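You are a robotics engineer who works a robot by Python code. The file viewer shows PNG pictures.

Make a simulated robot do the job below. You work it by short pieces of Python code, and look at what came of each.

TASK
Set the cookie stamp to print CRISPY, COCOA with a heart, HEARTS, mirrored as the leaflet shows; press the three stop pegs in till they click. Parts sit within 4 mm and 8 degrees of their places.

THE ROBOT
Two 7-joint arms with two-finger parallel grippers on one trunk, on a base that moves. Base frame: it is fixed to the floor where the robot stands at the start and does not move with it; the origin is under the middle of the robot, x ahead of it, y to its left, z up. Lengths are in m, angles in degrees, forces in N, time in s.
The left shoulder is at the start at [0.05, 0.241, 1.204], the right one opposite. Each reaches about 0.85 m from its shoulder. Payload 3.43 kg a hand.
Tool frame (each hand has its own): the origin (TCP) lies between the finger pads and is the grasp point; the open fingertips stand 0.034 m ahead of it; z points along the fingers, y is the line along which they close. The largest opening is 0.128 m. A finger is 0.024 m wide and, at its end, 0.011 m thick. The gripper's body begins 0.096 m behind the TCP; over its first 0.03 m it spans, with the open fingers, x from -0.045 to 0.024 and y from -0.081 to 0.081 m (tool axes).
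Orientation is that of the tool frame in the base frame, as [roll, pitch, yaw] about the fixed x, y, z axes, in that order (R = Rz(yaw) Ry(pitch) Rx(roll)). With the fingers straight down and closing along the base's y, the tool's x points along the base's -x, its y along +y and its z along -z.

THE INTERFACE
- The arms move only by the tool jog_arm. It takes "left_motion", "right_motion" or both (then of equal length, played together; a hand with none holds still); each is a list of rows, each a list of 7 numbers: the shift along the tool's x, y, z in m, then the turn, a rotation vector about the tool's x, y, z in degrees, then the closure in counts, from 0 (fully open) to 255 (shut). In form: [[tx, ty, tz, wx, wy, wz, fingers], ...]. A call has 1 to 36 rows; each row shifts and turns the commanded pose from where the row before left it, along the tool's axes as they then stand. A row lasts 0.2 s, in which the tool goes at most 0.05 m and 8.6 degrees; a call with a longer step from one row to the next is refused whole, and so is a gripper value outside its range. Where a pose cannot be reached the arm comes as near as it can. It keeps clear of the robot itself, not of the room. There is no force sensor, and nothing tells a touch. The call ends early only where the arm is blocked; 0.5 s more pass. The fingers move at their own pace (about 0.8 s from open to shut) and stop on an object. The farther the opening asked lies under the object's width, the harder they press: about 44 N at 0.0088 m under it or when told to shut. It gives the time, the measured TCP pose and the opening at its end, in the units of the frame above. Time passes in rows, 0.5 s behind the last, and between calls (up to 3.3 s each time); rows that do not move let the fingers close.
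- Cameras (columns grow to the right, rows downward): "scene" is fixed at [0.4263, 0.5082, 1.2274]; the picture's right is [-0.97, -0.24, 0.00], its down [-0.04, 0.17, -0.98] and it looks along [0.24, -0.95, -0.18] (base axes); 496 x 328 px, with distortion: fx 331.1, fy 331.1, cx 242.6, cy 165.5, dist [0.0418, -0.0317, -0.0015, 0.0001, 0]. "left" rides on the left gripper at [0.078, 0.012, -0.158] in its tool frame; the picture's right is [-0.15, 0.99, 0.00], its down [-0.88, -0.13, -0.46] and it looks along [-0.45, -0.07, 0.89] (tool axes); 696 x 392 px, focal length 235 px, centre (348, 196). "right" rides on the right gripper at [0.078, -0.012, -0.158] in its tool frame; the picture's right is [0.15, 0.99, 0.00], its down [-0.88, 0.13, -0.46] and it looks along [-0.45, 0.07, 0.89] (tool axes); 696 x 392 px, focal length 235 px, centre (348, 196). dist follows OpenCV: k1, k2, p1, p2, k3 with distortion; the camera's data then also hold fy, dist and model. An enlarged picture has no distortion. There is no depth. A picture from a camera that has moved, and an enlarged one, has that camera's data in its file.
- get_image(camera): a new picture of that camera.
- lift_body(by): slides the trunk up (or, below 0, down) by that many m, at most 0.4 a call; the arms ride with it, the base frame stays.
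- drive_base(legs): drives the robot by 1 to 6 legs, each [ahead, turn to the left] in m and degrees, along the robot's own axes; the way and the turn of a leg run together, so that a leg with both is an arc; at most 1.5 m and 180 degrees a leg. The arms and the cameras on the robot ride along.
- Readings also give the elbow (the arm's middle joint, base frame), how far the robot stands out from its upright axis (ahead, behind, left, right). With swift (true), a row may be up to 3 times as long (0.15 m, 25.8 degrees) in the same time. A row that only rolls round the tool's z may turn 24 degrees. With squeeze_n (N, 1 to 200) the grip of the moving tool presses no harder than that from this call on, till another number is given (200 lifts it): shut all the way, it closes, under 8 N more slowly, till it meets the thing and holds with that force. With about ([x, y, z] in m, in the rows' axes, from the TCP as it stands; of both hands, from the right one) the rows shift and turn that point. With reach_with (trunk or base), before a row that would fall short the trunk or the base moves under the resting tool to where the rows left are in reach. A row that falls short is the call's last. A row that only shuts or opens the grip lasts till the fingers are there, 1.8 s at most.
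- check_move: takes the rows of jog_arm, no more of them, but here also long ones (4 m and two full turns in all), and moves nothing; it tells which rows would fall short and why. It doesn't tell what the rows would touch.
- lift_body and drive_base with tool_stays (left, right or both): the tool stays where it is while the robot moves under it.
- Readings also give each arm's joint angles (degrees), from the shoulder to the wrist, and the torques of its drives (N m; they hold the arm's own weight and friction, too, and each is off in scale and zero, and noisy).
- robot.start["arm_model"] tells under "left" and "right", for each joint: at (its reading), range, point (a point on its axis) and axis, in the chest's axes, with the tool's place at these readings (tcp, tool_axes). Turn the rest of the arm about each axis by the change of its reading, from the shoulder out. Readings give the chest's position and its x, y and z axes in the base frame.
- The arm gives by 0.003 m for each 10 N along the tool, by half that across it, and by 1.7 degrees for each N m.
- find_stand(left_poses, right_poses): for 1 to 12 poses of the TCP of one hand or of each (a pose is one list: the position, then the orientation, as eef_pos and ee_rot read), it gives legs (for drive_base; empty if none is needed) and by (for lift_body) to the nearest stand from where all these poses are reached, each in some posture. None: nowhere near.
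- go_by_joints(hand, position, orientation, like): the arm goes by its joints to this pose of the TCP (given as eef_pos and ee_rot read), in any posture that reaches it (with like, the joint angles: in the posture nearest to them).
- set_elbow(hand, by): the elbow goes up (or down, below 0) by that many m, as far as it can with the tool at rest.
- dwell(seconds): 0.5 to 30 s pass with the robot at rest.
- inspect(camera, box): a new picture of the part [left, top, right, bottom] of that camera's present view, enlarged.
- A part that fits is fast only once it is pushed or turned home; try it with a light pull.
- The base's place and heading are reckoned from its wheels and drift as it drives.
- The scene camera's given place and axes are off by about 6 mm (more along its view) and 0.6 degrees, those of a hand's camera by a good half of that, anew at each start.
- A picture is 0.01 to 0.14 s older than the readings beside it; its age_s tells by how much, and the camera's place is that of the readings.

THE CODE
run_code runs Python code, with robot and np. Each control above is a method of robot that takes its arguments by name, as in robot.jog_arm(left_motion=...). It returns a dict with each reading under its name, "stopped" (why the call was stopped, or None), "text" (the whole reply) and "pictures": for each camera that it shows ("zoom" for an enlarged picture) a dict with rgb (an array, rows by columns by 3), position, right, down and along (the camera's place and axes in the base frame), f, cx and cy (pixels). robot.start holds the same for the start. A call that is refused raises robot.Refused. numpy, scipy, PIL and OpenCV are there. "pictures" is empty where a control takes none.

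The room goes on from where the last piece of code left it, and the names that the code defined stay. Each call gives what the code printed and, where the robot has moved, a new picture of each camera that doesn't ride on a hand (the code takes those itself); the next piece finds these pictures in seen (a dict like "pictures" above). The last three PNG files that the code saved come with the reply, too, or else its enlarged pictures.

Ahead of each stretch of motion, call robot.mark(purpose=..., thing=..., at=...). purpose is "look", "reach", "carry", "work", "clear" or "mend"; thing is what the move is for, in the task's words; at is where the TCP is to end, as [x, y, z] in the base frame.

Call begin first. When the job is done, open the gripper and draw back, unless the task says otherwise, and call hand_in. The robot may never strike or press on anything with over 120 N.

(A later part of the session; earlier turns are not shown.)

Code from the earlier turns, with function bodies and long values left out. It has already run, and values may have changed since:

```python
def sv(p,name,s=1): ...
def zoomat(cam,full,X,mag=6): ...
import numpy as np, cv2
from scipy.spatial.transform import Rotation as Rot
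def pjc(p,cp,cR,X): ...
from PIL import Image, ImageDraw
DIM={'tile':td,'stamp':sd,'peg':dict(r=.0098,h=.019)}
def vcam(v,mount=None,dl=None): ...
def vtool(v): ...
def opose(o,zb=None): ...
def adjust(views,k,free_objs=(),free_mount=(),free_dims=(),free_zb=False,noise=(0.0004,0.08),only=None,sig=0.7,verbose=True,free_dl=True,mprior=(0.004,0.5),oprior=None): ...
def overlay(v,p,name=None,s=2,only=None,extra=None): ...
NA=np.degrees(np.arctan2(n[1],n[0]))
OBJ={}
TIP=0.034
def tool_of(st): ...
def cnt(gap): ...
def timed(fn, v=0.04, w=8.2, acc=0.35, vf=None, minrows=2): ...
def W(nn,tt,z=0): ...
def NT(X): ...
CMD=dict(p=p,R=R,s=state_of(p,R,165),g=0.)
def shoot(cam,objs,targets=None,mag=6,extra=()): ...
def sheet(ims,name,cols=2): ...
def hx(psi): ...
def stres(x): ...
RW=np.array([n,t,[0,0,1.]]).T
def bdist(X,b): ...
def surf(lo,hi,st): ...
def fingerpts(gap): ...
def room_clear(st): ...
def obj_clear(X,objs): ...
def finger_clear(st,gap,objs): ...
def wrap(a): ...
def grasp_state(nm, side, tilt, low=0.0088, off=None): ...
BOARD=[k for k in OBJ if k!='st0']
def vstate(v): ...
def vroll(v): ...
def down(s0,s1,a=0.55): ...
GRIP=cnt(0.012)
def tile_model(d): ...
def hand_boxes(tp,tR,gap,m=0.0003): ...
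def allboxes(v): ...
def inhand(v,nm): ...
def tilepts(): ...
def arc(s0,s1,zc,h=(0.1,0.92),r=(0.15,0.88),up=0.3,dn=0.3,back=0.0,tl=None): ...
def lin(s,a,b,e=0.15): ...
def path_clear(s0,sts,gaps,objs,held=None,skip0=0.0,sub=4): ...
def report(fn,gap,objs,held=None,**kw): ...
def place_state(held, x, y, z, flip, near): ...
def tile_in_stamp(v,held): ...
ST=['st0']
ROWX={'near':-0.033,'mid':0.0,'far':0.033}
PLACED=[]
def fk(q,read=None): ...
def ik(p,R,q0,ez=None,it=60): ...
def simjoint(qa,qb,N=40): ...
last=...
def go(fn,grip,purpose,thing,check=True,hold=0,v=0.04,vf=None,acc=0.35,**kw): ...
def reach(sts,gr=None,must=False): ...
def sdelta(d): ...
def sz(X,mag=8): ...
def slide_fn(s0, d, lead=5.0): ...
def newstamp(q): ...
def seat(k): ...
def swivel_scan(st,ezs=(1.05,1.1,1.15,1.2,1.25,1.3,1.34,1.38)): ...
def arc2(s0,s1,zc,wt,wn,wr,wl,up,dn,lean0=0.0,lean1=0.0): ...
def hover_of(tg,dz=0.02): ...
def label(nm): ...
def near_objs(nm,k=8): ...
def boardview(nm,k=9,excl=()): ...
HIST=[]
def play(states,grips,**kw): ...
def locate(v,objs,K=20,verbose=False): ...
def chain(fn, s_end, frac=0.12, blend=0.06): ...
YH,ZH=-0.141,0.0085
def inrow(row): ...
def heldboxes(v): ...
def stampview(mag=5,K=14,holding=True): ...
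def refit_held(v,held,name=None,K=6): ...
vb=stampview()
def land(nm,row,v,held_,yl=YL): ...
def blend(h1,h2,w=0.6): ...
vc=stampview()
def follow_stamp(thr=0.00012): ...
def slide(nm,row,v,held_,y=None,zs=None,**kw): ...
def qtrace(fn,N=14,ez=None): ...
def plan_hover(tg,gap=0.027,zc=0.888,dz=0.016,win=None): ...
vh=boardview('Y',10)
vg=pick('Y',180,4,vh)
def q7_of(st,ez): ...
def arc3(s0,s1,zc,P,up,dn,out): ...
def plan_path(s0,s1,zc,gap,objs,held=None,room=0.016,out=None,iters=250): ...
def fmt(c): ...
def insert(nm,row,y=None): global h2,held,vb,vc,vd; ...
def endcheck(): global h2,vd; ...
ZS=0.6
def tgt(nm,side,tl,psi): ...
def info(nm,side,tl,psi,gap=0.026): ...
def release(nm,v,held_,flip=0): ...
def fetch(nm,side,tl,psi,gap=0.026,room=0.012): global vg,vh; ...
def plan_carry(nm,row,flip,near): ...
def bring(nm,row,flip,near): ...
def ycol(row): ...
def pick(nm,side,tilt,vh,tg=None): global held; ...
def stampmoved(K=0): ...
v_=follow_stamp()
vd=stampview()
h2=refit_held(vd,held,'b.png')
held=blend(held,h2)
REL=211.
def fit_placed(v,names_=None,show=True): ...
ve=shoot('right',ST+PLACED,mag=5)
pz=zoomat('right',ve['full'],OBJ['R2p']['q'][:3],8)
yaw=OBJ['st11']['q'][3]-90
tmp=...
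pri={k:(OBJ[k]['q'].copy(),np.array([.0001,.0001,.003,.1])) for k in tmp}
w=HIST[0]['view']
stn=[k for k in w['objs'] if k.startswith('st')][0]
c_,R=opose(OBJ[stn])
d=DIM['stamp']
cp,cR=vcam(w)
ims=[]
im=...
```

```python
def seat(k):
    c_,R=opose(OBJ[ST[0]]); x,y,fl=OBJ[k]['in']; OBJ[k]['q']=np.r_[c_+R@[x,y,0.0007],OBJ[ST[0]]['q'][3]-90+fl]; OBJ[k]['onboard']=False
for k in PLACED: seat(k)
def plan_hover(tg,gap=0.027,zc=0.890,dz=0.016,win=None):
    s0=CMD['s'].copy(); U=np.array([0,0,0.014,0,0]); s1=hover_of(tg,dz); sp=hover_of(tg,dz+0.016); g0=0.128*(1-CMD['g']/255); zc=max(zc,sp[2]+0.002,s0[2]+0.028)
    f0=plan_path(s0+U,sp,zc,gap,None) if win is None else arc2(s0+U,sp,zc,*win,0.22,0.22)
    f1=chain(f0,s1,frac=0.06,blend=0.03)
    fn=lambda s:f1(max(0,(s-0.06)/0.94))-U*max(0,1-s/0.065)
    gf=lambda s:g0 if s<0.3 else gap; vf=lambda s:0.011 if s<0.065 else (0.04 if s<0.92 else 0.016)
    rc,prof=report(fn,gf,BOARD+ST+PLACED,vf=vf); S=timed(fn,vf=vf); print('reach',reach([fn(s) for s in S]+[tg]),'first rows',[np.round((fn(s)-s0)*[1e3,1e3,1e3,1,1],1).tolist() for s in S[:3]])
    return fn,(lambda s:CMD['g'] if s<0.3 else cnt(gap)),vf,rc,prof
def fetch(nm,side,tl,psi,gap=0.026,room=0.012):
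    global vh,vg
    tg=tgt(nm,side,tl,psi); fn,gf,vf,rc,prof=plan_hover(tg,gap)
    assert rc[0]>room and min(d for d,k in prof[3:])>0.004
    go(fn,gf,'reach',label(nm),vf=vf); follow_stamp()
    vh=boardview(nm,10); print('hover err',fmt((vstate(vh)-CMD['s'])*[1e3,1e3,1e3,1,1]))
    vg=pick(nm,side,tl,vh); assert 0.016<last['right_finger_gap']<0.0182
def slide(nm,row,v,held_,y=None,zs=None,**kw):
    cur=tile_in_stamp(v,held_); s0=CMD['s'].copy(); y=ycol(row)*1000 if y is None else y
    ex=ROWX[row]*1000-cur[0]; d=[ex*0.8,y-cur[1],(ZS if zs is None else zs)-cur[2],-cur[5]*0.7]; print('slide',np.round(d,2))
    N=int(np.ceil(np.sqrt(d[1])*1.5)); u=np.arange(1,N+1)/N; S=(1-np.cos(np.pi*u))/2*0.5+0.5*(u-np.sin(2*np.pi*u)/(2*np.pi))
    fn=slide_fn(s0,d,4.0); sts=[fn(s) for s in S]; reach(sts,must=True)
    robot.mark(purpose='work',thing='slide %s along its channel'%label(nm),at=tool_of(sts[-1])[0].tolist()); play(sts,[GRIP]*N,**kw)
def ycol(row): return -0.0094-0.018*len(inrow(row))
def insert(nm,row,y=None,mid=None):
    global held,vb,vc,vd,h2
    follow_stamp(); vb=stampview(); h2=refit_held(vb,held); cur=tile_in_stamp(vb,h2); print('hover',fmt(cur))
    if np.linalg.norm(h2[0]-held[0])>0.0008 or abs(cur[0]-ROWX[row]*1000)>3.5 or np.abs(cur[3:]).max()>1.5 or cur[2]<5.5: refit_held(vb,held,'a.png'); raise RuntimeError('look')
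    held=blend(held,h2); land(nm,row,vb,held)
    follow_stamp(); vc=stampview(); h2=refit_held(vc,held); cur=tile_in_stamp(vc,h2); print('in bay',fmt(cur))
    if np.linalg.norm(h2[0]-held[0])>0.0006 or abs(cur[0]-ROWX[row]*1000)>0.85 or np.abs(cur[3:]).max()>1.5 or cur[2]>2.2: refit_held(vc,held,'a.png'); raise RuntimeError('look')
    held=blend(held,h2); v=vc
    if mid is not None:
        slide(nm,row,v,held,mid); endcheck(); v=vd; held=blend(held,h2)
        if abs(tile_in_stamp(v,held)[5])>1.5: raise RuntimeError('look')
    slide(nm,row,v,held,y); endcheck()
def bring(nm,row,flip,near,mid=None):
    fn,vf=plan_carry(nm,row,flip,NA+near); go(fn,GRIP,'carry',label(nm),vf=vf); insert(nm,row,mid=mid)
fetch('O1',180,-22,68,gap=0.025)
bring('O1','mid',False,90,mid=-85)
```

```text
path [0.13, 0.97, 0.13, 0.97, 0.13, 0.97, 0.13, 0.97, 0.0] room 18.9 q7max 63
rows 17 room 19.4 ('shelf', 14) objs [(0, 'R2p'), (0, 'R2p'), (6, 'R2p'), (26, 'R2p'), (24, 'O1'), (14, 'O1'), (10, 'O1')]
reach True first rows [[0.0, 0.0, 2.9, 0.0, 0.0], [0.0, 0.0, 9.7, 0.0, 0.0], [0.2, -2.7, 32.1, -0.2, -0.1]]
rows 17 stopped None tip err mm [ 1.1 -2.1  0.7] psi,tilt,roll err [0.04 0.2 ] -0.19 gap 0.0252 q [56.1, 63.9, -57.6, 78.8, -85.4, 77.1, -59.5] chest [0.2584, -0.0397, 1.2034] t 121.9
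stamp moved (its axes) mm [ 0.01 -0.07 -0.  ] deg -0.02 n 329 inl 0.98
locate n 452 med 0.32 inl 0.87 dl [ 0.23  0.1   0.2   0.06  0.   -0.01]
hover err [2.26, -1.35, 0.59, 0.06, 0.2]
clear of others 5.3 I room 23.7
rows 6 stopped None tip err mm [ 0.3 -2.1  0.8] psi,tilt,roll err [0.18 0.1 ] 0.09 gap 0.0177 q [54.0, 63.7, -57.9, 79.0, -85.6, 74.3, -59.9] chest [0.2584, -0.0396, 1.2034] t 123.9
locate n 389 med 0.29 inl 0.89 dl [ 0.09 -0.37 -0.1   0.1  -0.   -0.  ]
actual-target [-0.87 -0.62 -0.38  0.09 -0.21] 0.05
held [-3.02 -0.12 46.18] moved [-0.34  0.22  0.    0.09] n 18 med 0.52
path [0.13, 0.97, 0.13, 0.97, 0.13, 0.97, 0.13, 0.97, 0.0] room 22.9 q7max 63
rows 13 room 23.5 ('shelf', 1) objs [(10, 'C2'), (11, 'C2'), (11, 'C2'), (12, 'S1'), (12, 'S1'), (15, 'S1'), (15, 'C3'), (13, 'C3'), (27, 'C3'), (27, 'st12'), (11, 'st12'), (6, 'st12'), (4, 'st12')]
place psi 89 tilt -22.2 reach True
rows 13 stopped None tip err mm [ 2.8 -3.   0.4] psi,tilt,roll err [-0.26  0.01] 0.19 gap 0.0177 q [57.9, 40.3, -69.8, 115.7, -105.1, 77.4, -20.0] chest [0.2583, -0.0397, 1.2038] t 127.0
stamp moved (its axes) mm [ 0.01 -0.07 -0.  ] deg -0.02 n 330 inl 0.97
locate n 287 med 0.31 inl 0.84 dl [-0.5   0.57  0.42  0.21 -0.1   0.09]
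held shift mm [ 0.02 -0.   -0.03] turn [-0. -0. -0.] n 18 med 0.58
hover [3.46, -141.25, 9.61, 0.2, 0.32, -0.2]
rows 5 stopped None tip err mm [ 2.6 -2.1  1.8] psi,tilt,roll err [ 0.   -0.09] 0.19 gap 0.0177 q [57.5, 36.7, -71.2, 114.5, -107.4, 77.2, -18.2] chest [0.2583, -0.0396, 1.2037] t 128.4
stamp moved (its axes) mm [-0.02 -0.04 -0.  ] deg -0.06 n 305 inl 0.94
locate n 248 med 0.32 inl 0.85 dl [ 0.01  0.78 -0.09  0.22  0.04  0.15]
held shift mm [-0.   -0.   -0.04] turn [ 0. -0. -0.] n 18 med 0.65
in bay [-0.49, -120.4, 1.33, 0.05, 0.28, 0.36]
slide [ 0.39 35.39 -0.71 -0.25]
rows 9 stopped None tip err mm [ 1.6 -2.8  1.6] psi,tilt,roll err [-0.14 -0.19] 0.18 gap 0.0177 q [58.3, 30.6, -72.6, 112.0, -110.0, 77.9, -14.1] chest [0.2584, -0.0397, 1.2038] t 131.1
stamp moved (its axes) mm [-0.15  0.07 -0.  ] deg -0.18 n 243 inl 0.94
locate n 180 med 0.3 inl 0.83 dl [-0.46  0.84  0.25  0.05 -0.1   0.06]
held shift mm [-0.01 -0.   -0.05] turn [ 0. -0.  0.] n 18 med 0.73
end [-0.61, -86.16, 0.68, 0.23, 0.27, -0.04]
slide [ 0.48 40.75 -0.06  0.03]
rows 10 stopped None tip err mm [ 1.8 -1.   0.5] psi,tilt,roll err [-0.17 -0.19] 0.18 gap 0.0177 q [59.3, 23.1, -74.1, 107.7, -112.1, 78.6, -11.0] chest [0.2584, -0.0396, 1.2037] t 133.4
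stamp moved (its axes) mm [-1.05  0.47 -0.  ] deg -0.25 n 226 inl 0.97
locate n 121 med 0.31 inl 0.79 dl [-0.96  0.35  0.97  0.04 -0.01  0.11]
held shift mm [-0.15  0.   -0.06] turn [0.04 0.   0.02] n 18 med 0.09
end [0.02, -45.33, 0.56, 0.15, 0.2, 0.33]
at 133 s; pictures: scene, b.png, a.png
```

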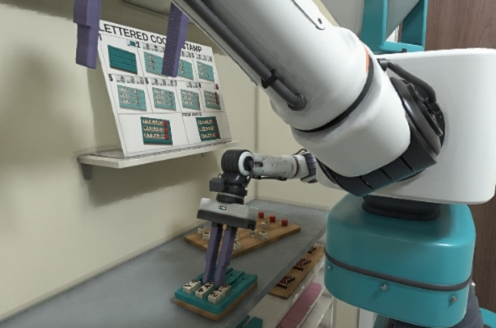

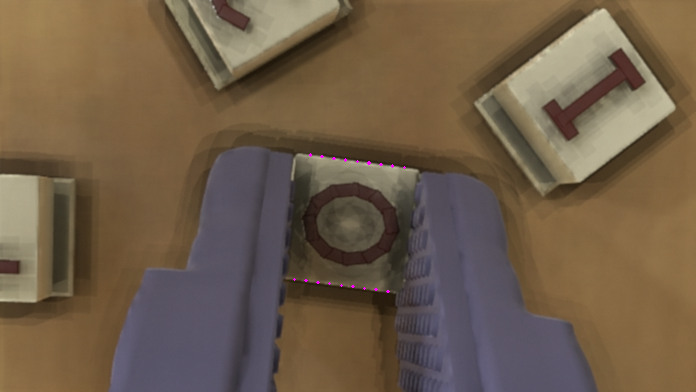

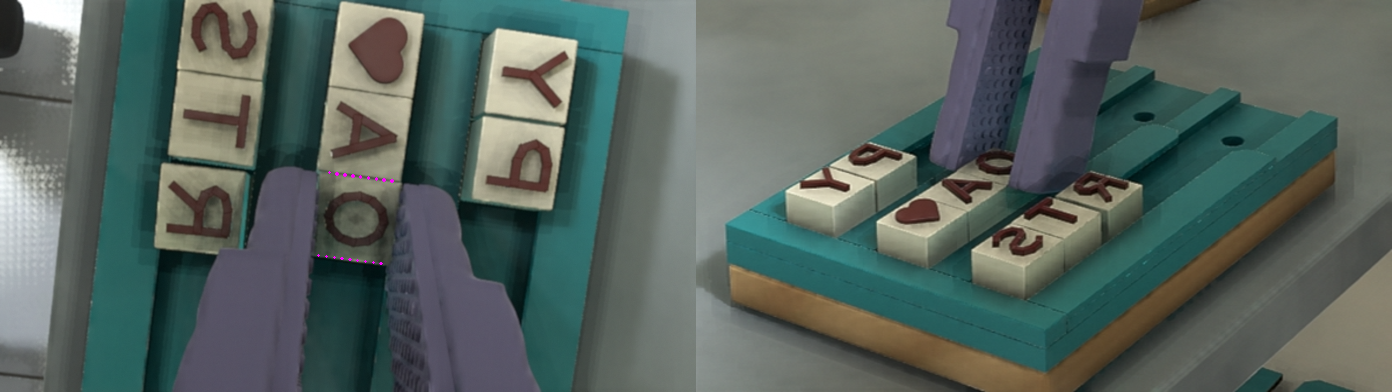

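```python
def jtraj(h,sub=2):
    q=h['q0'].astype(float).copy(); sts=[h['s0']]+h['states']; N=len(sts)-1; out=[]
    for i in range(N+1):
        u=i/max(N,1); qr=h['q0']+(h['q1']-h['q0'])*u
        q,e=ik(*tool_of(sts[i]),q,h['ez0']+(h['ez1']-h['ez0'])*u,it=20); out.append(q.copy())
    return np.array(out)
def prep_hist():
    for i,h in enumerate(HIST):
        if 'Q' in h: continue
        h['ez0']=fk(h['q0'])[2][3][2]; h['ez1']=fk(h['q1'])[2][3][2]; h['Q']=jtraj(h)
        a,A,pts,axs=fk(h['Q'][-1]); tip=a+A[:,2]*TIP; h['J']=np.concatenate([np.cross(axs,tip-pts)*1000*np.pi/180,axs],1).T
        if 'view' in h:
            tp,tR=vtool(h['view']); p,R=tool_of(h['states'][-1]); h['err']=np.r_[(tp+tR[:,2]*TIP-p-R[:,2]*TIP)*1000,np.degrees(Rot.from_matrix(tR@R.T).as_rotvec())]
prep_hist()
for i,h in enumerate(HIST):
    if 'err' in h: print(i,np.round(RW.T@h['err'][:3],1),np.round(RW.T@h['err'][3:],2),'dq last',np.round(h['Q'][-1]-h['Q'][max(0,len(h['Q'])-4)],1),'qread-qcmd',np.round(h['q1']-h['Q'][-1],1))
```

```text
0 [1.1 0.1 1.2] [ 0.05 -0.19  0.03] dq last [ 2.8 -4.7 -6.1  0.1 -2.2 -2.6  2.1] qread-qcmd [ 0.1 -0.3  0.3 -0.2 -0.   0.4  0.1]
1 [ 1.6 -1.1  1. ] [ 0.1  -0.31  0.05] dq last [-0.2 -2.1 -0.9 -0.6 -1.8 -0.7  1.8] qread-qcmd [-0.  -0.1  0.5 -0.2  0.1  0.4 -0.4]
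2 [ 1.7 -0.9  0.8] [ 0.08 -0.15  0.16] dq last [-0.1 -4.1 -0.  -1.9 -2.   0.6  2.4] qread-qcmd [-0.  -0.   0.2 -0.4  0.1  0.2 -0.7]
4 [ 0.4 -0.4  0.1] [ 0.19 -0.05  0.2 ] dq last [ 0.2 -0.3 -4.1 -2.8  0.4 -3.   4.5] qread-qcmd [ 0.2 -0.4  0.1 -0.7 -0.2 -0.1 -0.7]
5 [ 0.7 -1.2  0.6] [ 0.16 -0.18 -0.13] dq last [-0.5 -0.4  0.8 -0.2 -0.8  0.1 -0.3] qread-qcmd [ 0.2 -0.4  0.3 -0.8 -0.3 -0.1 -0.4]
6 [1.4 0.7 0.3] [-0.23  0.15 -0.27] dq last [ 1.6 -4.  -4.3 -2.9  0.2 -3.3 -2. ] qread-qcmd [ 0.  -0.2  0.1 -0.8 -0.   0.2 -0.3]
7 [1.1 0.4 0.8] [-0.22  0.13  0.03] dq last [-0.2 -2.2 -0.7 -1.6 -0.5 -0.5  0.6] qread-qcmd [-0.  -0.2  0.3 -0.6 -0.   0.3 -0.6]
8 [ 1.7 -0.1  1.3] [-0.04  0.1   0.18] dq last [ 0.1 -1.3 -0.1 -1.4  0.  -0.2 -0. ] qread-qcmd [-0.  -0.   0.4 -0.6 -0.2  0.3 -0.8]
10 [ 1.3 -0.8  1.7] [ 0.05 -0.04 -0.14] dq last [ 3.   2.3 -8.2 -2.1  0.1 -6.3 -6.6] qread-qcmd [ 0.1 -0.2  0.7 -0.5  0.3  0.6 -0.4]
11 [ 0.9 -1.   1.7] [ 0.07  0.08 -0.28] dq last [-1.3 -0.1  1.1 -0.1 -0.5  0.1 -0.1] qread-qcmd [ 0.1 -0.2  0.6 -0.5  0.4  0.6 -0.1]
12 [2.  0.7 1.4] [-0.02  0.04  0.04] dq last [-1.5 -5.8 -0.8 -3.3 -2.4 -0.   5.7] qread-qcmd [-0.  -0.1  0.8 -0.5  0.1  0.6 -0.7]
13 [1.6 0.5 1.4] [ 0.04 -0.    0.13] dq last [-0.4 -2.2 -0.7 -1.5 -0.8 -0.4  0.8] qread-qcmd [-0.  -0.   0.7 -0.4  0.1  0.5 -0.7]
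14 [ 1.8 -0.1  1.7] [ 0.09 -0.03  0.27] dq last [ 0.  -1.2 -0.  -1.1 -0.1  0.   0.1] qread-qcmd [-0.1  0.1  0.8 -0.2 -0.1  0.6 -0.8]
16 [ 2.1 -0.8  0.8] [ 0.01  0.16 -0.22] dq last [ 2.8  2.5 -8.  -3.   0.9 -6.8 -4.7] qread-qcmd [ 0.2 -0.4  0.5 -0.9  0.2  0.6 -0.4]
17 [ 2.1 -1.1  1.6] [-0.    0.15  0.04] dq last [-0.9 -0.2  0.8 -0.1 -0.5  0.1 -0.1] qread-qcmd [ 0.2 -0.4  0.6 -1.   0.3  0.8 -0.8]
18 [2.2 0.4 1.6] [ 0.18  0.1  -0.11] dq last [-1.2 -6.7 -1.7 -2.9 -2.6  0.   5.1] qread-qcmd [-0.1  0.1  1.  -0.5  0.3  0.5 -0.6]
19 [2.1 0.4 2.3] [ 0.16  0.17 -0.3 ] dq last [-0.3 -2.3 -0.9 -1.6 -0.9 -0.5  0.8] qread-qcmd [-0.1  0.1  1.2 -0.4  0.3  0.7 -0.6]
20 [ 1.6 -0.5  2.3] [0.13 0.19 0.1 ] dq last [-0.  -1.3 -0.  -1.1 -0.2  0.1  0.1] qread-qcmd [-0.1  0.3  1.  -0.   0.1  0.7 -0.8]
22 [ 1.3 -1.   1. ] [-0.02  0.02 -0.28] dq last [ 1.9  1.7 -6.5 -4.8  4.1 -6.9 -4.5] qread-qcmd [ 0.1 -0.2  0.1 -0.4 -0.2  0.2  0.1]
23 [ 2.  -0.9  1.3] [-0.06  0.01 -0.02] dq last [-1.  -0.4  1.2 -0.2 -0.7  0.3 -0. ] qread-qcmd [ 0.3 -0.4  0.  -0.7 -0.1  0.3 -0.3]
24 [2.6 0.1 1.6] [ 0.47  0.23 -0.24] dq last [ 0.7 -5.3 -3.5 -1.1 -2.5 -1.5  2.4] qread-qcmd [-0.  -0.2  0.7 -0.8  0.5  0.3 -0.5]
25 [2.2 0.2 1.8] [ 0.02 -0.01  0.07] dq last [-0.2 -2.  -0.9 -0.8 -1.3 -0.6  1.2] qread-qcmd [ 0.  -0.2  0.6 -0.6  0.3  0.6 -0.6]
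26 [ 1.9 -1.1  2.2] [0.07 0.03 0.27] dq last [-0.2 -1.2  0.2 -0.7 -0.5  0.3  0.4] qread-qcmd [-0.1  0.1  0.8 -0.5  0.4  0.5 -0.9]
28 [ 2.6 -0.9  1.2] [ 0.1   0.04 -0.11] dq last [ 0.5  1.2 -4.6 -2.4 -0.9 -4.2  4. ] qread-qcmd [ 0.1 -0.2  0.5 -0.6  0.3  0.2 -0.6]
29 [ 1.8 -0.7  1.1] [ 0.11  0.08 -0.14] dq last [-0.9 -0.2  0.7 -0.1 -0.6  0.1 -0.3] qread-qcmd [ 0.  -0.1  0.6 -0.5  0.2  0.3 -0.5]
30 [ 1.2 -0.2  0.8] [ 0.06 -0.05  0.09] dq last [ 2.1 -4.2 -5.  -2.5 -0.8 -2.5 -1.2] qread-qcmd [-0.1  0.1  0.3 -0.4  0.2  0.1 -0.6]
31 [ 1.8 -0.   0.9] [0.07 0.01 0.12] dq last [-0.2 -2.4 -1.  -1.2 -1.2 -0.3  1.1] qread-qcmd [-0.   0.   0.5 -0.6  0.2  0.2 -0.8]
32 [ 2.4 -0.2  1.2] [-0.06  0.   -0.1 ] dq last [-0.2 -1.4  0.1 -0.9 -0.4  0.4  0.4] qread-qcmd [-0.   0.1  0.5 -0.5  0.2  0.3 -0.6]
33 [1.8 1.  1.4] [-0.11  0.04  0.01] dq last [-0.  -1.1 -0.  -0.8 -0.2  0.2  0.2] qread-qcmd [-0.  -0.1  0.5 -0.6  0.1  0.4 -0.6]
34 [1.7 1.  1.4] [-0.11  0.06  0.02] dq last [-0.1 -0.   0.1 -0.  -0.1  0.1 -0. ] qread-qcmd [-0.  -0.1  0.4 -0.6  0.2  0.3 -0.6]
35 [ 2.5 -0.6  0.6] [-0.09  0.33  0.06] dq last [  4.6   1.  -10.1  -5.4   4.2  -6.3  -3.9] qread-qcmd [ 1.  -0.8 -0.5 -1.2 -0.1  0.6 -0.4]
36 [ 1.9 -1.5  0.5] [-0.01 -0.05  0.15] dq last [-0.9 -0.4  1.  -0.1 -0.5  0.1 -0. ] qread-qcmd [ 0.5 -0.4 -0.2 -0.9 -0.   0.2 -0.5]
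37 [ 3.4 -0.4  1.1] [ 0.32 -0.25 -0.2 ] dq last [ 0.4 -5.9 -3.3 -1.6 -3.5 -0.7  3. ] qread-qcmd [-0.1  0.1  0.4 -0.6  0.1 -0.2 -0.6]
38 [3.  0.3 1.8] [ 0.29 -0.1   0.23] dq last [-0.2 -2.4 -1.  -1.1 -1.5 -0.3  1.2] qread-qcmd [-0.   0.   0.5 -0.6  0.3 -0.  -0.9]
39 [ 2.  -0.8  1.8] [ 0.27 -0.28 -0.11] dq last [-0.  -1.5 -0.  -0.7 -0.6  0.4  0.6] qread-qcmd [-0.1  0.3  0.5 -0.1  0.  -0.1 -0.4]
40 [ 0.9 -0.   1.8] [ 0.18 -0.2  -0.05] dq last [-0.  -1.4 -0.  -0.8 -0.4  0.2  0.4] qread-qcmd [-0.1  0.3  0.3 -0.   0.  -0.  -0.2]
at 133 s; pictures: none, as the robot has not moved
```

```python
BIAS=np.r_[W(0.0018,-0.0003,0.0010),0,0]
def plan_hover(tg,gap=0.027,zc=0.890,dz=0.016,win=None):
    s0=CMD['s'].copy(); U=np.array([0,0,0.014,0,0]); s1=hover_of(tg,dz)-BIAS; sp=hover_of(tg,dz+0.016)-BIAS; g0=0.128*(1-CMD['g']/255); zc=max(zc,sp[2]+0.002,s0[2]+0.028)
    f0=plan_path(s0+U,sp,zc,gap,None,room=0.018) if win is None else arc2(s0+U,sp,zc,*win,0.22,0.22)
    f1=chain(f0,s1,frac=0.06,blend=0.03)
    fn=lambda s:f1(max(0,(s-0.06)/0.94))-U*max(0,1-s/0.065)
    gf=lambda s:g0 if s<0.3 else gap; vf=lambda s:0.011 if s<0.065 else (0.04 if s<0.92 else 0.016)
    rc,prof=report(lambda s:fn(s)+BIAS,gf,BOARD+ST+PLACED,vf=vf); S=timed(fn,vf=vf); print('reach',reach([fn(s) for s in S]+[tg]))
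    return fn,(lambda s:CMD['g'] if s<0.3 else cnt(gap)),vf,rc,prof
def plan_carry(nm,row,flip,near):
    s0=CMD['s'].copy(); x=ROWX[row]
    s1=place_state(held,x,YH,ZH,flip,near)-BIAS; sp=place_state(held,x,YH-0.022,ZH+0.011,flip,near)-BIAS
    zc=max(s0[2]+0.031,sp[2]+0.002); out=hx(s0[3])*0.03*np.tan(np.radians(s0[4]))*0.6
    f0=plan_path(s0,sp,zc,0.017,None,out=out,room=0.018); fn=chain(f0,s1,frac=0.07,blend=0.03)
    vf=lambda s:0.04 if s<0.9 else 0.018
    rc,prof=report(lambda s:fn(s)+BIAS,0.017,BOARD+ST+PLACED,held,vf=vf); S=timed(fn,vf=vf)
    ok=reach([fn(s) for s in S]+[place_state(held,x,y,0,flip,near) for y in np.linspace(-0.12,ycol(row),3)])
    print('place psi',round(s1[3]-NA),'tilt',round(s1[4],1),'reach',ok)
    assert ok is True and rc[0]>0.011 and min(d for d,k in prof)>0.0025
    return fn,vf
release('O1',vd,h2); follow_stamp()
fetch('S1',180,-12,18,gap=0.025)
bring('S1','far',False,90,mid=-85)
```

```text
rows 1 stopped None tip err mm [ 1.7 -1.   0. ] psi,tilt,roll err [-0.17 -0.19] 0.18 gap 0.0221 q [59.3, 23.1, -74.1, 107.7, -112.2, 78.6, -11.0] chest [0.2584, -0.0396, 1.2037] t 134.3
stamp moved (its axes) mm [ 0.1   0.22 -0.  ] deg -0.11 n 227 inl 0.96
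path [0.09, 0.98, 0.09, 0.98, 0.09, 0.98, 0.09, 0.98, 0.0] room 30.5 q7max 21
rows 15 room 29.1 ('shelf', 12) objs [(0, 'O1p'), (1, 'O1p'), (6, 'R2p'), (25, 'R2p'), (20, 'O2'), (11, 'O2'), (8, 'O2')]
reach True
rows 15 stopped None tip err mm [-0.6 -2.3  0.8] psi,tilt,roll err [-0.  -0.2] 0.1 gap 0.025 q [53.1, 62.4, -60.2, 113.2, -112.3, 82.3, 28.7] chest [0.2583, -0.0396, 1.2038] t 137.6
stamp moved (its axes) mm [ 0.01 -0.01 -0.  ] deg -0.05 n 325 inl 0.96
locate n 647 med 0.25 inl 0.92 dl [-0.2   0.38  0.15  0.04  0.06 -0.02]
hover err [0.63, -1.7, 0.87, -0.04, -0.11]
clear of others 3.3 O2 room 31.2
rows 6 stopped None tip err mm [ 1.4 -2.9  0.2] psi,tilt,roll err [ 0.05 -0.31] 0.1 gap 0.0174 q [51.8, 61.1, -61.1, 111.5, -114.1, 80.6, 28.4] chest [0.2584, -0.0396, 1.2038] t 139.5
locate n 557 med 0.27 inl 0.92 dl [-0.9   1.04  0.85  0.03  0.04 -0.1 ]
actual-target [ 1.28 -0.11 -0.05  0.01 -0.08] 0.09
held [ 0.65 -0.14 45.12] moved [ 0.   -0.02  0.    0.01] n 27 med 0.14
path [0.09, 0.98, 0.09, 0.98, 0.09, 0.98, 0.09, 0.98, 0.0] room 30.1 q7max 25
rows 13 room 29.2 ('shelf', 1) objs [(4, 'O2'), (8, 'O2'), (16, 'O2'), (19, 'O2'), (23, 'C3'), (13, 'C3'), (13, 'C3'), (22, 'C3'), (23, 'st15'), (12, 'st15'), (6, 'st15'), (4, 'st15')]
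place psi 89 tilt -12.1 reach True
rows 13 stopped None tip err mm [-0.7 -1.3  0.1] psi,tilt,roll err [-0.08  0.08] 0.2 gap 0.0174 q [62.3, 30.7, -71.7, 107.2, -108.3, 88.2, -17.7] chest [0.257, -0.0386, 1.2061] t 142.7
stamp moved (its axes) mm [ 0.  0. -0.] deg -0.05 n 322 inl 0.95
locate n 265 med 0.33 inl 0.85 dl [ 0.1   0.87  0.15  0.15 -0.04  0.15]
held shift mm [ 0.09  0.03 -0.01] turn [-0.01  0.01  0.1 ] n 27 med 0.26
hover [31.66, -140.27, 7.72, 0.06, 0.1, 0.04]
rows 5 stopped None tip err mm [-0.6 -0.7 -0.8] psi,tilt,roll err [-0.05  0.08] 0.2 gap 0.0174 q [62.3, 27.3, -72.8, 104.7, -109.7, 87.8, -16.7] chest [0.2571, -0.0387, 1.2061] t 144.0
stamp moved (its axes) mm [-0.02  0.02 -0.  ] deg -0.02 n 300 inl 0.92
locate n 244 med 0.29 inl 0.84 dl [0.28 0.41 1.12 0.08 0.   0.16]
held shift mm [-0.03  0.03 -0.04] turn [ 0.02  0.   -0.08] n 27 med 0.28
in bay [33.19, -121.29, 1.28, 0.05, -0.06, 0.02]
slide [-0.15 36.28 -0.67 -0.01]
rows 10 stopped None tip err mm [ 1.8 -2.4  1.5] psi,tilt,roll err [-0.01  0.08] 0.1 gap 0.0174 q [63.2, 20.9, -73.9, 100.5, -110.8, 88.0, -14.7] chest [0.257, -0.0386, 1.2061] t 146.9
stamp moved (its axes) mm [ 0.07  0.12 -0.  ] deg 0.17 n 277 inl 0.96
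locate n 226 med 0.32 inl 0.86 dl [-0.71  0.41  0.63  0.05  0.03  0.13]
held shift mm [ 0.01  0.   -0.03] turn [-0.    0.   -0.03] n 23 med 0.17
end [33.62, -85.21, 1.14, -0.02, -0.07, -0.04]
slide [-0.5  39.81 -0.53  0.03]
rows 10 stopped None tip err mm [ 2.2 -2.2  0.3] psi,tilt,roll err [-0.16  0.08] 0.2 gap 0.0174 q [64.1, 14.0, -75.2, 95.4, -112.1, 87.9, -12.5] chest [0.2569, -0.0387, 1.2062] t 149.3
stamp moved (its axes) mm [ 0.35  0.1  -0.  ] deg 0.13 n 291 inl 0.96
locate n 179 med 0.41 inl 0.83 dl [-0.9   0.59  0.74  0.04  0.02  0.13]
held shift mm [-0.18  0.    0.  ] turn [-0.01  0.   -0.  ] n 21 med 0.51
end [32.71, -45.83, 0.73, 0.06, -0.12, -0.32]
at 149 s; pictures: scene, b.png, a.png
```

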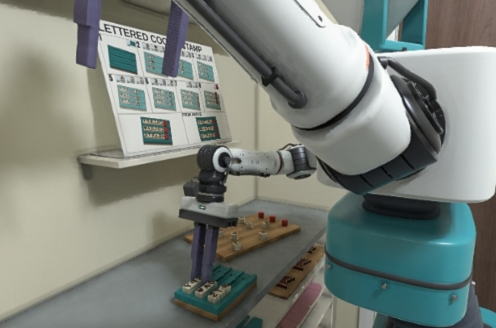

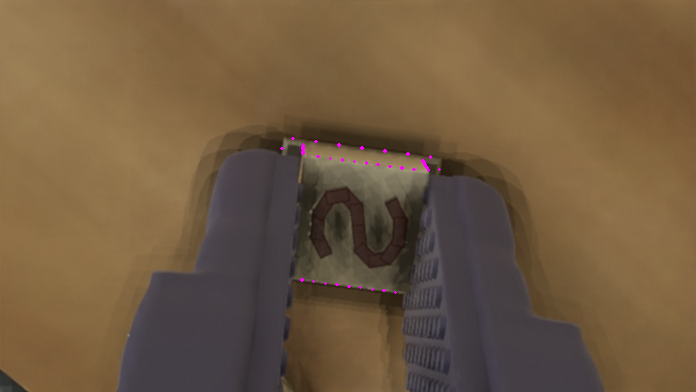

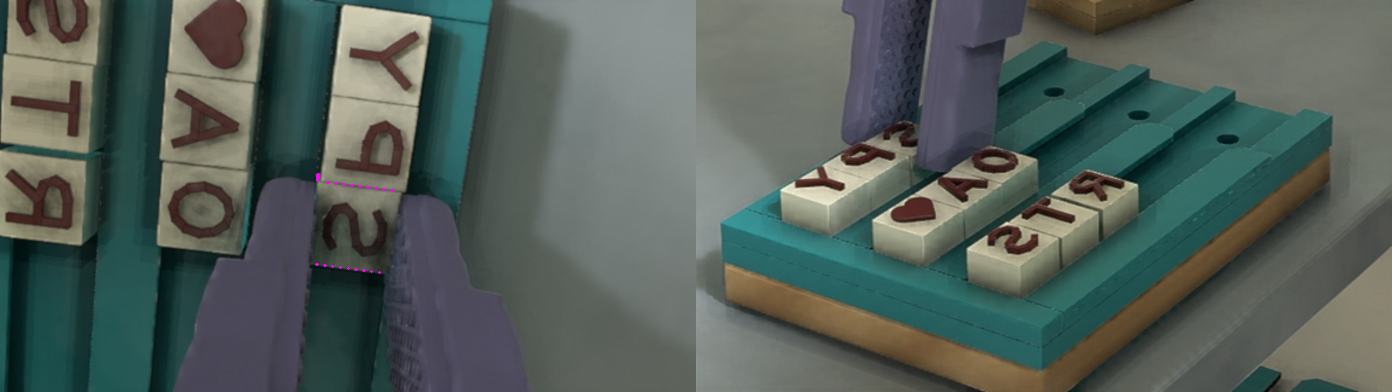

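```python
release('S1',vd,h2); follow_stamp()
for tl in (8,10): info('A1',180,tl,118)
for tl in (24,26,28): info('C1',180,tl,144)
for tl in (-28,-31,-34,38): info('I',180,tl,113)
for tl in (10,13): info('I',0,tl,-67)
```

```text
rows 1 stopped None tip err mm [ 1.2 -2.2  0.5] psi,tilt,roll err [-0.14  0.18] 0.1 gap 0.0266 q [64.1, 14.0, -75.3, 95.2, -112.1, 87.8, -12.6] chest [0.2571, -0.0386, 1.2061] t 150.4
stamp moved (its axes) mm [-3.4   0.01 -0.  ] deg 0.49 n 283 inl 0.97
A1 180 8 psi 118 room [21, 25, 23] fingers 10.6 N q7 -72
A1 180 10 psi 118 room [25, 29, 27] fingers 10.6 N q7 -71
C1 180 24 psi 144 room [19, 20, 13] fingers 5.6 I q7 -105
C1 180 26 psi 144 room [26, 27, 19] fingers 5.6 I q7 -103
C1 180 28 psi 144 room [34, 34, 26] fingers 5.6 I q7 -101
I 180 -28 psi 113 room [18, 14, 5] fingers 6.3 C1 q7 -137
I 180 -31 psi 113 room [16, 11, 13] fingers 6.5 C1 q7 -137
I 180 -34 psi 113 room [14, 8, 14] fingers 6.9 C1 q7 -138
I 180 38 psi 113 room [29, 23, 17] fingers 8.7 C1 q7 -70
I 0 10 psi -67 room [18, 16, 16] fingers 10.4 C1 q7 70
I 0 13 psi -67 room [30, 22, 19] fingers 10.4 C1 q7 67
at 150 s; pictures: scene, 663_zoom.png
```

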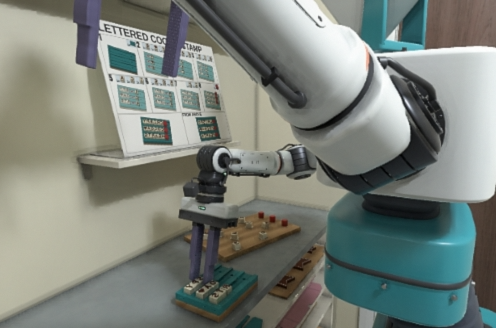

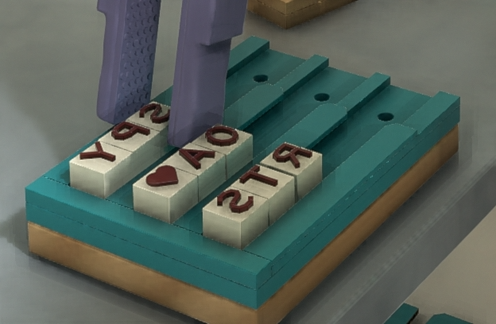

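```python
ve=shoot('right',ST+PLACED,mag=5); locate(ve,ST,K=30); fit_placed(ve)
pz=zoomat('right',ve['full'],OBJ['S1p']['q'][:3],4); overlay(ve,pz,'a.png',only=PLACED)
tp,tR=vtool(ve); c_,R=opose(OBJ[ST[0]]); print(R.T@(tp+tR[:,2]*TIP-c_)*1000, NT(c_), OBJ[ST[0]]['q'][3]); print(last['text'])
```

```text
locate n 191 med 0.36 inl 0.82 dl [-0.08  1.4   0.28  0.08  0.01  0.1 ]
{'S2p': (-32.78, -9.9, 0.1), 'HTp': (0.12, -9.12, 0.0), 'Yp': (32.49, -9.42, 0.4), 'A2p': (-0.03, -27.57, -0.2), 'Tp': (-32.75, -27.91, -0.1), 'Pp': (33.13, -27.96, 0.1), 'R2p': (-32.92, -47.61, 0.6), 'O1p': (-0.64, -45.11, 0.1), 'S1p': (33.54, -46.1, -0.1)} inl 0.93
[ 35.806  -48.9795  10.2534] [0.6407 0.1296 0.8436] -16.967147534840688
t: 150.4
left_eef_pos: [0.6646, 0.1014, 1.3116]
left_ee_rot: [-179.9, 15.0, 163.4]
left_finger_gap: 0.1279
left_joint angles: [147.2, 51.6, -93.8, 102.9, 123.6, -111.8, 57.0]
left_joint torques: [5.57, -4.72, 5.27, -4.15, -0.41, 0.1, 0.23]
left_elbow: [0.5477, 0.3683, 1.3777]
right_eef_pos: [0.6684, -0.1251, 0.8873]
right_ee_rot: [179.9, -11.9, 72.1]
right_finger_gap: 0.0266
right_joint angles: [64.1, 14.0, -75.3, 95.2, -112.1, 87.8, -12.6]
right_joint torques: [15.26, -1.74, 7.33, 1.29, 0.16, -0.12, 0.01]
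right_elbow: [0.4859, -0.416, 1.0746]
right joints allow a turn about the tool's z of: [200.0, -160.0]
trunk travel left (down, up): [-0.375, 0.026]
robot x, y, heading: [0.2569, -0.0378, -16.8]
stands out: [0.483, 0.28, 0.536, 0.356]
chest position: [0.2571, -0.0386, 1.2061]
chest axes: [[0.9585, -0.285, 0.0], [0.285, 0.9585, 0.0], [0.0, 0.0, 1.0]]
at 150 s; pictures: a.png
```

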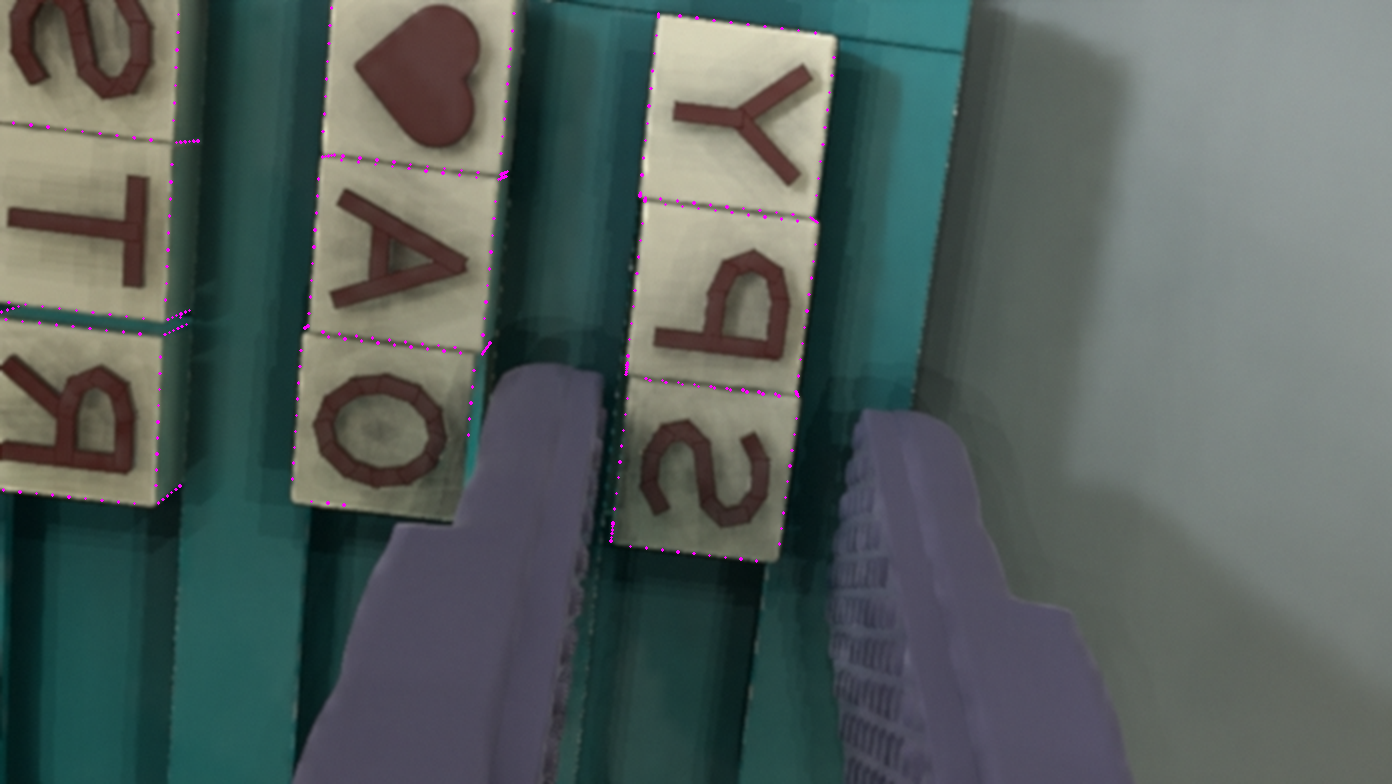

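```python
def _release(nm,v,held_,flip=0):
    cur=tile_in_stamp(v,held_); OBJ[nm+'p']=dict(kind='tile',q=np.zeros(4)); OBJ[nm+'p']['in']=[cur[0]/1000,cur[1]/1000,flip]; PLACED.append(nm+'p'); seat(nm+'p')
    robot.mark(purpose='clear',thing=label(nm),at=CMD['p'].tolist())
    s=CMD['s'].copy(); play([s+[0,0,0.0002*i,0,0] for i in (1,2,3)],[REL]*3)
fetch('A1',180,9,118,gap=0.027)
bring('A1','near',False,90)
```

```text
path [0.13, 0.97, 0.13, 0.97, 0.13, 0.97, 0.13, 0.97, 0.0] room 28.0 q7max 74
rows 13 room 23.8 ('shelf', 12) objs [(0, 'S1p'), (0, 'S1p'), (5, 'S1p'), (24, 'S1p'), (20, 'A1'), (12, 'A1'), (9, 'A1')]
reach True
rows 13 stopped None tip err mm [-0.1 -1.4  0.9] psi,tilt,roll err [0.09 0.  ] 0.1 gap 0.0265 q [72.3, 40.7, -79.6, 94.9, -111.7, 93.4, -65.1] chest [0.2572, -0.0387, 1.2061] t 153.3
stamp moved (its axes) mm [ 0.   -0.03 -0.  ] deg -0.01 n 322 inl 0.98
locate n 618 med 0.27 inl 0.89 dl [ 0.33 -1.02  0.52  0.01 -0.06 -0.05]
hover err [1.34, -1.93, 1.21, 0.03, 0.08]
clear of others 10.3 N room 22.7
rows 6 stopped None tip err mm [ 0.8 -2.   1.9] psi,tilt,roll err [0.02 0.08] 0.1 gap 0.0173 q [70.9, 40.3, -80.4, 93.9, -112.9, 91.7, -65.1] chest [0.2571, -0.0386, 1.2061] t 155.6
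locate n 415 med 0.27 inl 0.89 dl [ 0.27  0.1   0.58 -0.05 -0.08 -0.04]
actual-target [ 0.    0.9   0.21 -0.02  0.11] 0.22
held [ 6.02 -0.15 43.55] moved [ 0.12 -0.27  0.    0.  ] n 41 med 0.43
path [0.13, 0.97, 0.13, 0.97, 0.13, 0.97, 0.13, 0.97, 0.0] room 24.4 q7max 69
rows 10 room 22.7 ('shelf', 0) objs [(14, 'N'), (19, 'N'), (14, 'C3'), (12, 'C3'), (13, 'C3'), (26, 'st18'), (11, 'st18'), (6, 'st18'), (4, 'st18')]
place psi 90 tilt 9.1 reach True
rows 10 stopped None tip err mm [ 1.4 -0.4  0.6] psi,tilt,roll err [ 0.06 -0.31] -0.2 gap 0.0173 q [78.1, 16.6, -92.6, 109.1, -102.1, 97.1, 3.4] chest [0.2568, -0.0397, 1.2056] t 158.1
stamp moved (its axes) mm [ 0.   -0.01 -0.  ] deg -0.01 n 322 inl 0.95
locate n 256 med 0.29 inl 0.91 dl [ 0.45  0.83  1.23 -0.09  0.04  0.03]
held shift mm [ 0.17 -0.03 -0.04] turn [ 0.04  0.04 -0.05] n 40 med 0.25
hover [-32.83, -139.32, 8.79, -0.32, 0.09, 0.13]
rows 5 stopped None tip err mm [ 0.9 -1.1  1.3] psi,tilt,roll err [ 0.13 -0.21] -0.2 gap 0.0173 q [77.3, 13.2, -93.2, 106.2, -102.9, 96.6, 3.9] chest [0.2568, -0.0397, 1.2056] t 159.4
stamp moved (its axes) mm [-0.01 -0.07 -0.  ] deg 0.0 n 296 inl 0.9
locate n 236 med 0.31 inl 0.89 dl [-0.35  0.51  0.52 -0.07  0.1  -0.01]
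held shift mm [-0.02  0.   -0.05] turn [ 0.03  0.07 -0.17] n 40 med 0.39
in bay [-33.65, -121.65, 0.87, -0.36, -0.19, 0.12]
slide [ 0.52 58.25 -0.25 -0.08]
rows 12 stopped None tip err mm [ 0.7 -1.9  0.4] psi,tilt,roll err [ 0.21 -0.31] -0.2 gap 0.0173 q [77.1, 2.6, -93.0, 96.1, -102.5, 96.8, 4.5] chest [0.2568, -0.0398, 1.2056] t 162.0
stamp moved (its axes) mm [-0.05  0.02 -0.  ] deg 0.03 n 190 inl 0.93
locate n 177 med 0.35 inl 0.89 dl [-0.23  0.02  0.97  0.01 -0.01  0.04]
held shift mm [-0.27 -0.1   0.07] turn [-0.02  0.02  0.26] n 30 med 0.4
end [-33.03, -64.34, 0.08, -0.28, 0.35, 0.16]
at 162 s; pictures: scene, b.png, a.png
```

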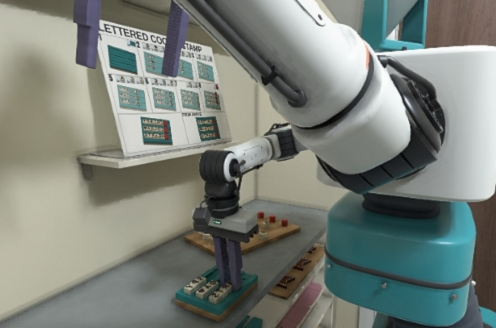

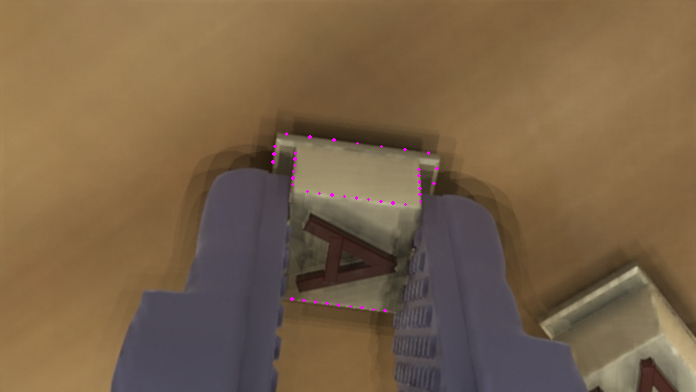

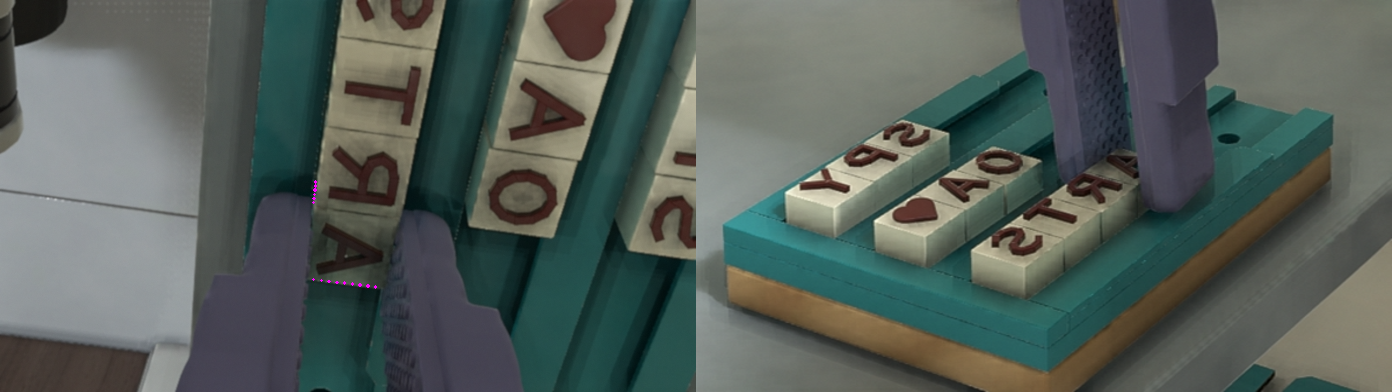

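```python
release('A1',vd,h2); follow_stamp()
fetch('C1',180,26,144,gap=0.025)
bring('C1','mid',False,90)
```

```text
rows 3 stopped None tip err mm [ 1.5 -2.4  0.7] psi,tilt,roll err [-0.26 -0.21] 0.0 gap 0.0221 q [77.1, 2.7, -92.8, 96.2, -102.4, 96.9, 4.8] chest [0.2568, -0.0397, 1.2056] t 163.5
stamp moved (its axes) mm [-0.05  0.02 -0.  ] deg 0.02 n 186 inl 0.92
path [0.13, 0.97, 0.13, 0.97, 0.13, 0.97, 0.13, 0.97, 0.0] room 28.1 q7max 98
rows 16 room 27.0 ('shelf', 13) objs [(1, 'A1p'), (1, 'A1p'), (6, 'A1p'), (22, 'A1p'), (21, 'C1'), (12, 'C1'), (8, 'C1')]
reach True
rows 16 stopped None tip err mm [-0.1 -3.7 -0.6] psi,tilt,roll err [-0.1  0.1] 0.18 gap 0.025 q [87.5, 48.6, -104.6, 95.8, -120.6, 72.7, -88.2] chest [0.2556, -0.0387, 1.2064] t 167.3
stamp moved (its axes) mm [-0.02 -0.04 -0.  ] deg -0.0 n 320 inl 0.97
locate n 559 med 0.34 inl 0.82 dl [ 0.35  0.65  0.76  0.08 -0.04  0.01]
hover err [0.24, -1.84, 0.13, -0.13, -0.01]
clear of others 5.8 I room 26.5
rows 6 stopped None tip err mm [ 2.3 -3.5  0.8] psi,tilt,roll err [-0.27 -0.11] 0.09 gap 0.0171 q [85.8, 47.2, -104.9, 93.0, -121.3, 70.8, -88.5] chest [0.2557, -0.0387, 1.2064] t 169.1
locate n 481 med 0.33 inl 0.82 dl [-0.22  0.81 -0.13  0.11  0.01 -0.04]
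actual-target [ 1.19  0.81 -0.44 -0.14 -0.11] 0.1
held [12.13 -0.15 42.7 ] moved [ 1.11  0.74  0.   -0.11] n 46 med 0.33
path [0.13, 0.97, 0.13, 0.97, 0.13, 0.97, 0.13, 0.97, 0.0] room 27.5 q7max 93
rows 13 room 25.6 ('shelf', 0) objs [(11, 'I'), (17, 'I'), (25, 'N'), (25, 'N'), (17, 'C3'), (14, 'C3'), (14, 'C3'), (23, 'st18'), (11, 'st18'), (6, 'st18'), (4, 'st18')]
place psi 90 tilt 25.9 reach True
rows 13 stopped None tip err mm [ 1.   0.5 -1. ] psi,tilt,roll err [-0.11 -0.19] -0.0 gap 0.017 q [89.6, 0.2, -107.3, 89.6, -90.4, 98.5, 0.1] chest [0.2574, -0.0389, 1.2038] t 172.1
stamp moved (its axes) mm [-0.01 -0.01 -0.  ] deg -0.0 n 315 inl 0.96
locate n 146 med 0.23 inl 0.84 dl [ 0.28  0.59  1.82 -0.1  -0.02  0.09]
held shift mm [ 0.36 -0.02 -0.12] turn [ 0.03  0.1  -0.11] n 49 med 0.36
hover [-0.51, -137.93, 7.71, 0.13, -0.13, 0.06]
rows 5 stopped None tip err mm [ 2.1 -1.4  1.7] psi,tilt,roll err [ 0.06 -0.19] 0.09 gap 0.017 q [88.5, -2.8, -107.5, 86.0, -90.6, 98.3, -0.5] chest [0.2574, -0.0389, 1.2038] t 173.2
stamp moved (its axes) mm [ 0.02  0.02 -0.  ] deg 0.17 n 292 inl 0.9
locate n 179 med 0.33 inl 0.85 dl [-0.61  1.    0.52 -0.07 -0.04  0.14]
held shift mm [ 0.08 -0.    0.04] turn [ 0.04  0.05 -0.09] n 50 med 0.31
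in bay [0.24, -122.73, 1.16, 0.17, -0.13, 0.03]
slide [-0.19 59.36 -0.59 -0.01]
rows 12 stopped None tip err mm [ 2.2 -1.4  0.4] psi,tilt,roll err [-0.03 -0.09] 0.09 gap 0.017 q [86.7, -13.9, -106.6, 72.1, -89.8, 99.9, -3.2] chest [0.2572, -0.0389, 1.2039] t 175.7
stamp moved (its axes) mm [ 0.08  0.22 -0.  ] deg 0.26 n 230 inl 0.95
locate n 182 med 0.37 inl 0.84 dl [-0.56  1.06  1.7   0.05 -0.07  0.14]
held shift mm [-0.18  0.08  0.03] turn [-0.01 -0.   -0.27] n 29 med 0.35
end [0.49, -63.54, 0.95, 0.2, -0.29, -0.34]
at 176 s; pictures: scene, b.png, a.png
```

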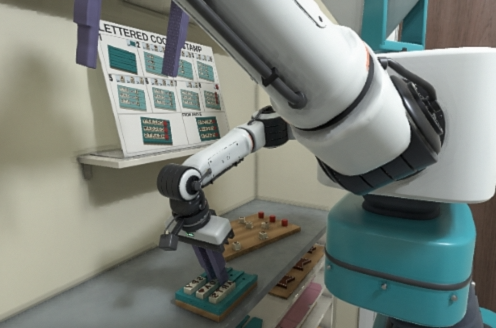

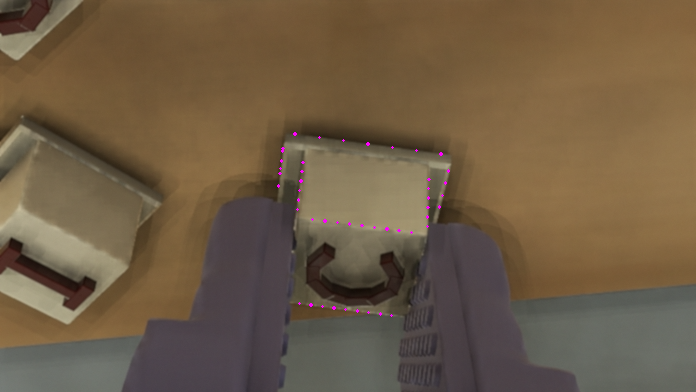

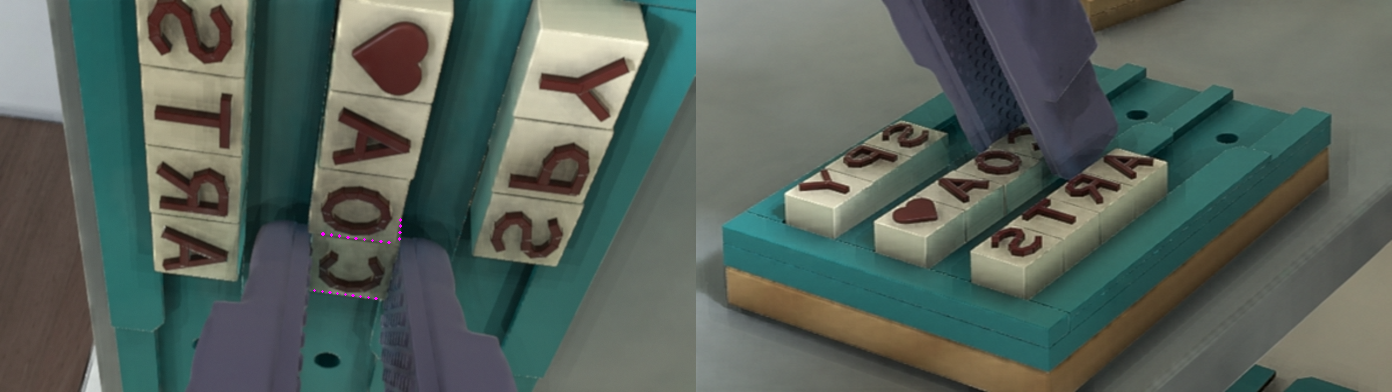

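```python
release('C1',vd,h2); follow_stamp()
def fake_held(nm,tg):
    p,R=tool_of(tg); c_,Rt=opose(OBJ[nm]); return R.T@(c_-p),R.T@Rt
for tl in (36,38):
    info('I',180,tl,113); hd=fake_held('I',tgt('I',180,tl,113))
    sts=[place_state(hd,0.033,y,0.001,False,NA+90) for y in (-0.16,-0.12,-0.09,-0.06)]
    print(reach(sts),swivel_scan(sts[-1]),np.round(ik(*tool_of(sts[-1]),last['right_joint angles'],last['right_elbow'][2])[0]))
print(last['right_elbow'])
```

```text
rows 3 stopped None tip err mm [ 2.  -1.  -0.1] psi,tilt,roll err [-0.07 -0.09] -0.0 gap 0.0232 q [86.7, -13.9, -106.6, 72.2, -89.7, 99.8, -3.1] chest [0.2573, -0.0389, 1.2038] t 176.9
stamp moved (its axes) mm [-2.05 -0.17 -0.  ] deg -0.42 n 223 inl 0.95
I 180 36 psi 113 room [24, 19, 13] fingers 19.8 C2 q7 -71
right hand would fall short: row 3, 4 (row 3: the arm would meet the robot's body; short by 0.01 m and 0.0 degrees; no clear posture reaches the last pose from here; it does with the tool turned by [14.0, -4.0, 0.0] degrees about the base axes; with reach_with the robot looks for a place from which the rows are in reach) (-37) (-21) (-16) (-17) (-33) (-31) (-30) (-29) [  87.  -28. -118.   48.  -83.  103.  -16.]
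I 180 38 psi 113 room [29, 23, 17] fingers 19.3 C2 q7 -69
right hand would fall short: row 3, 4 (row 3: the arm would meet the robot's body; short by 0.018 m and 0.0 degrees; no clear posture reaches the last pose from here; it does with the tool turned by [14.0, -4.0, 0.0] degrees about the base axes; with reach_with the robot looks for a place from which the rows are in reach) (-42) (-23) (-17) (-19) (-28) (-26) (-25) (-24) [  88.  -31. -122.   44.  -80.  104.  -17.]
[0.5466, -0.2794, 1.1822]
at 177 s; pictures: scene, 787_zoom.png
```

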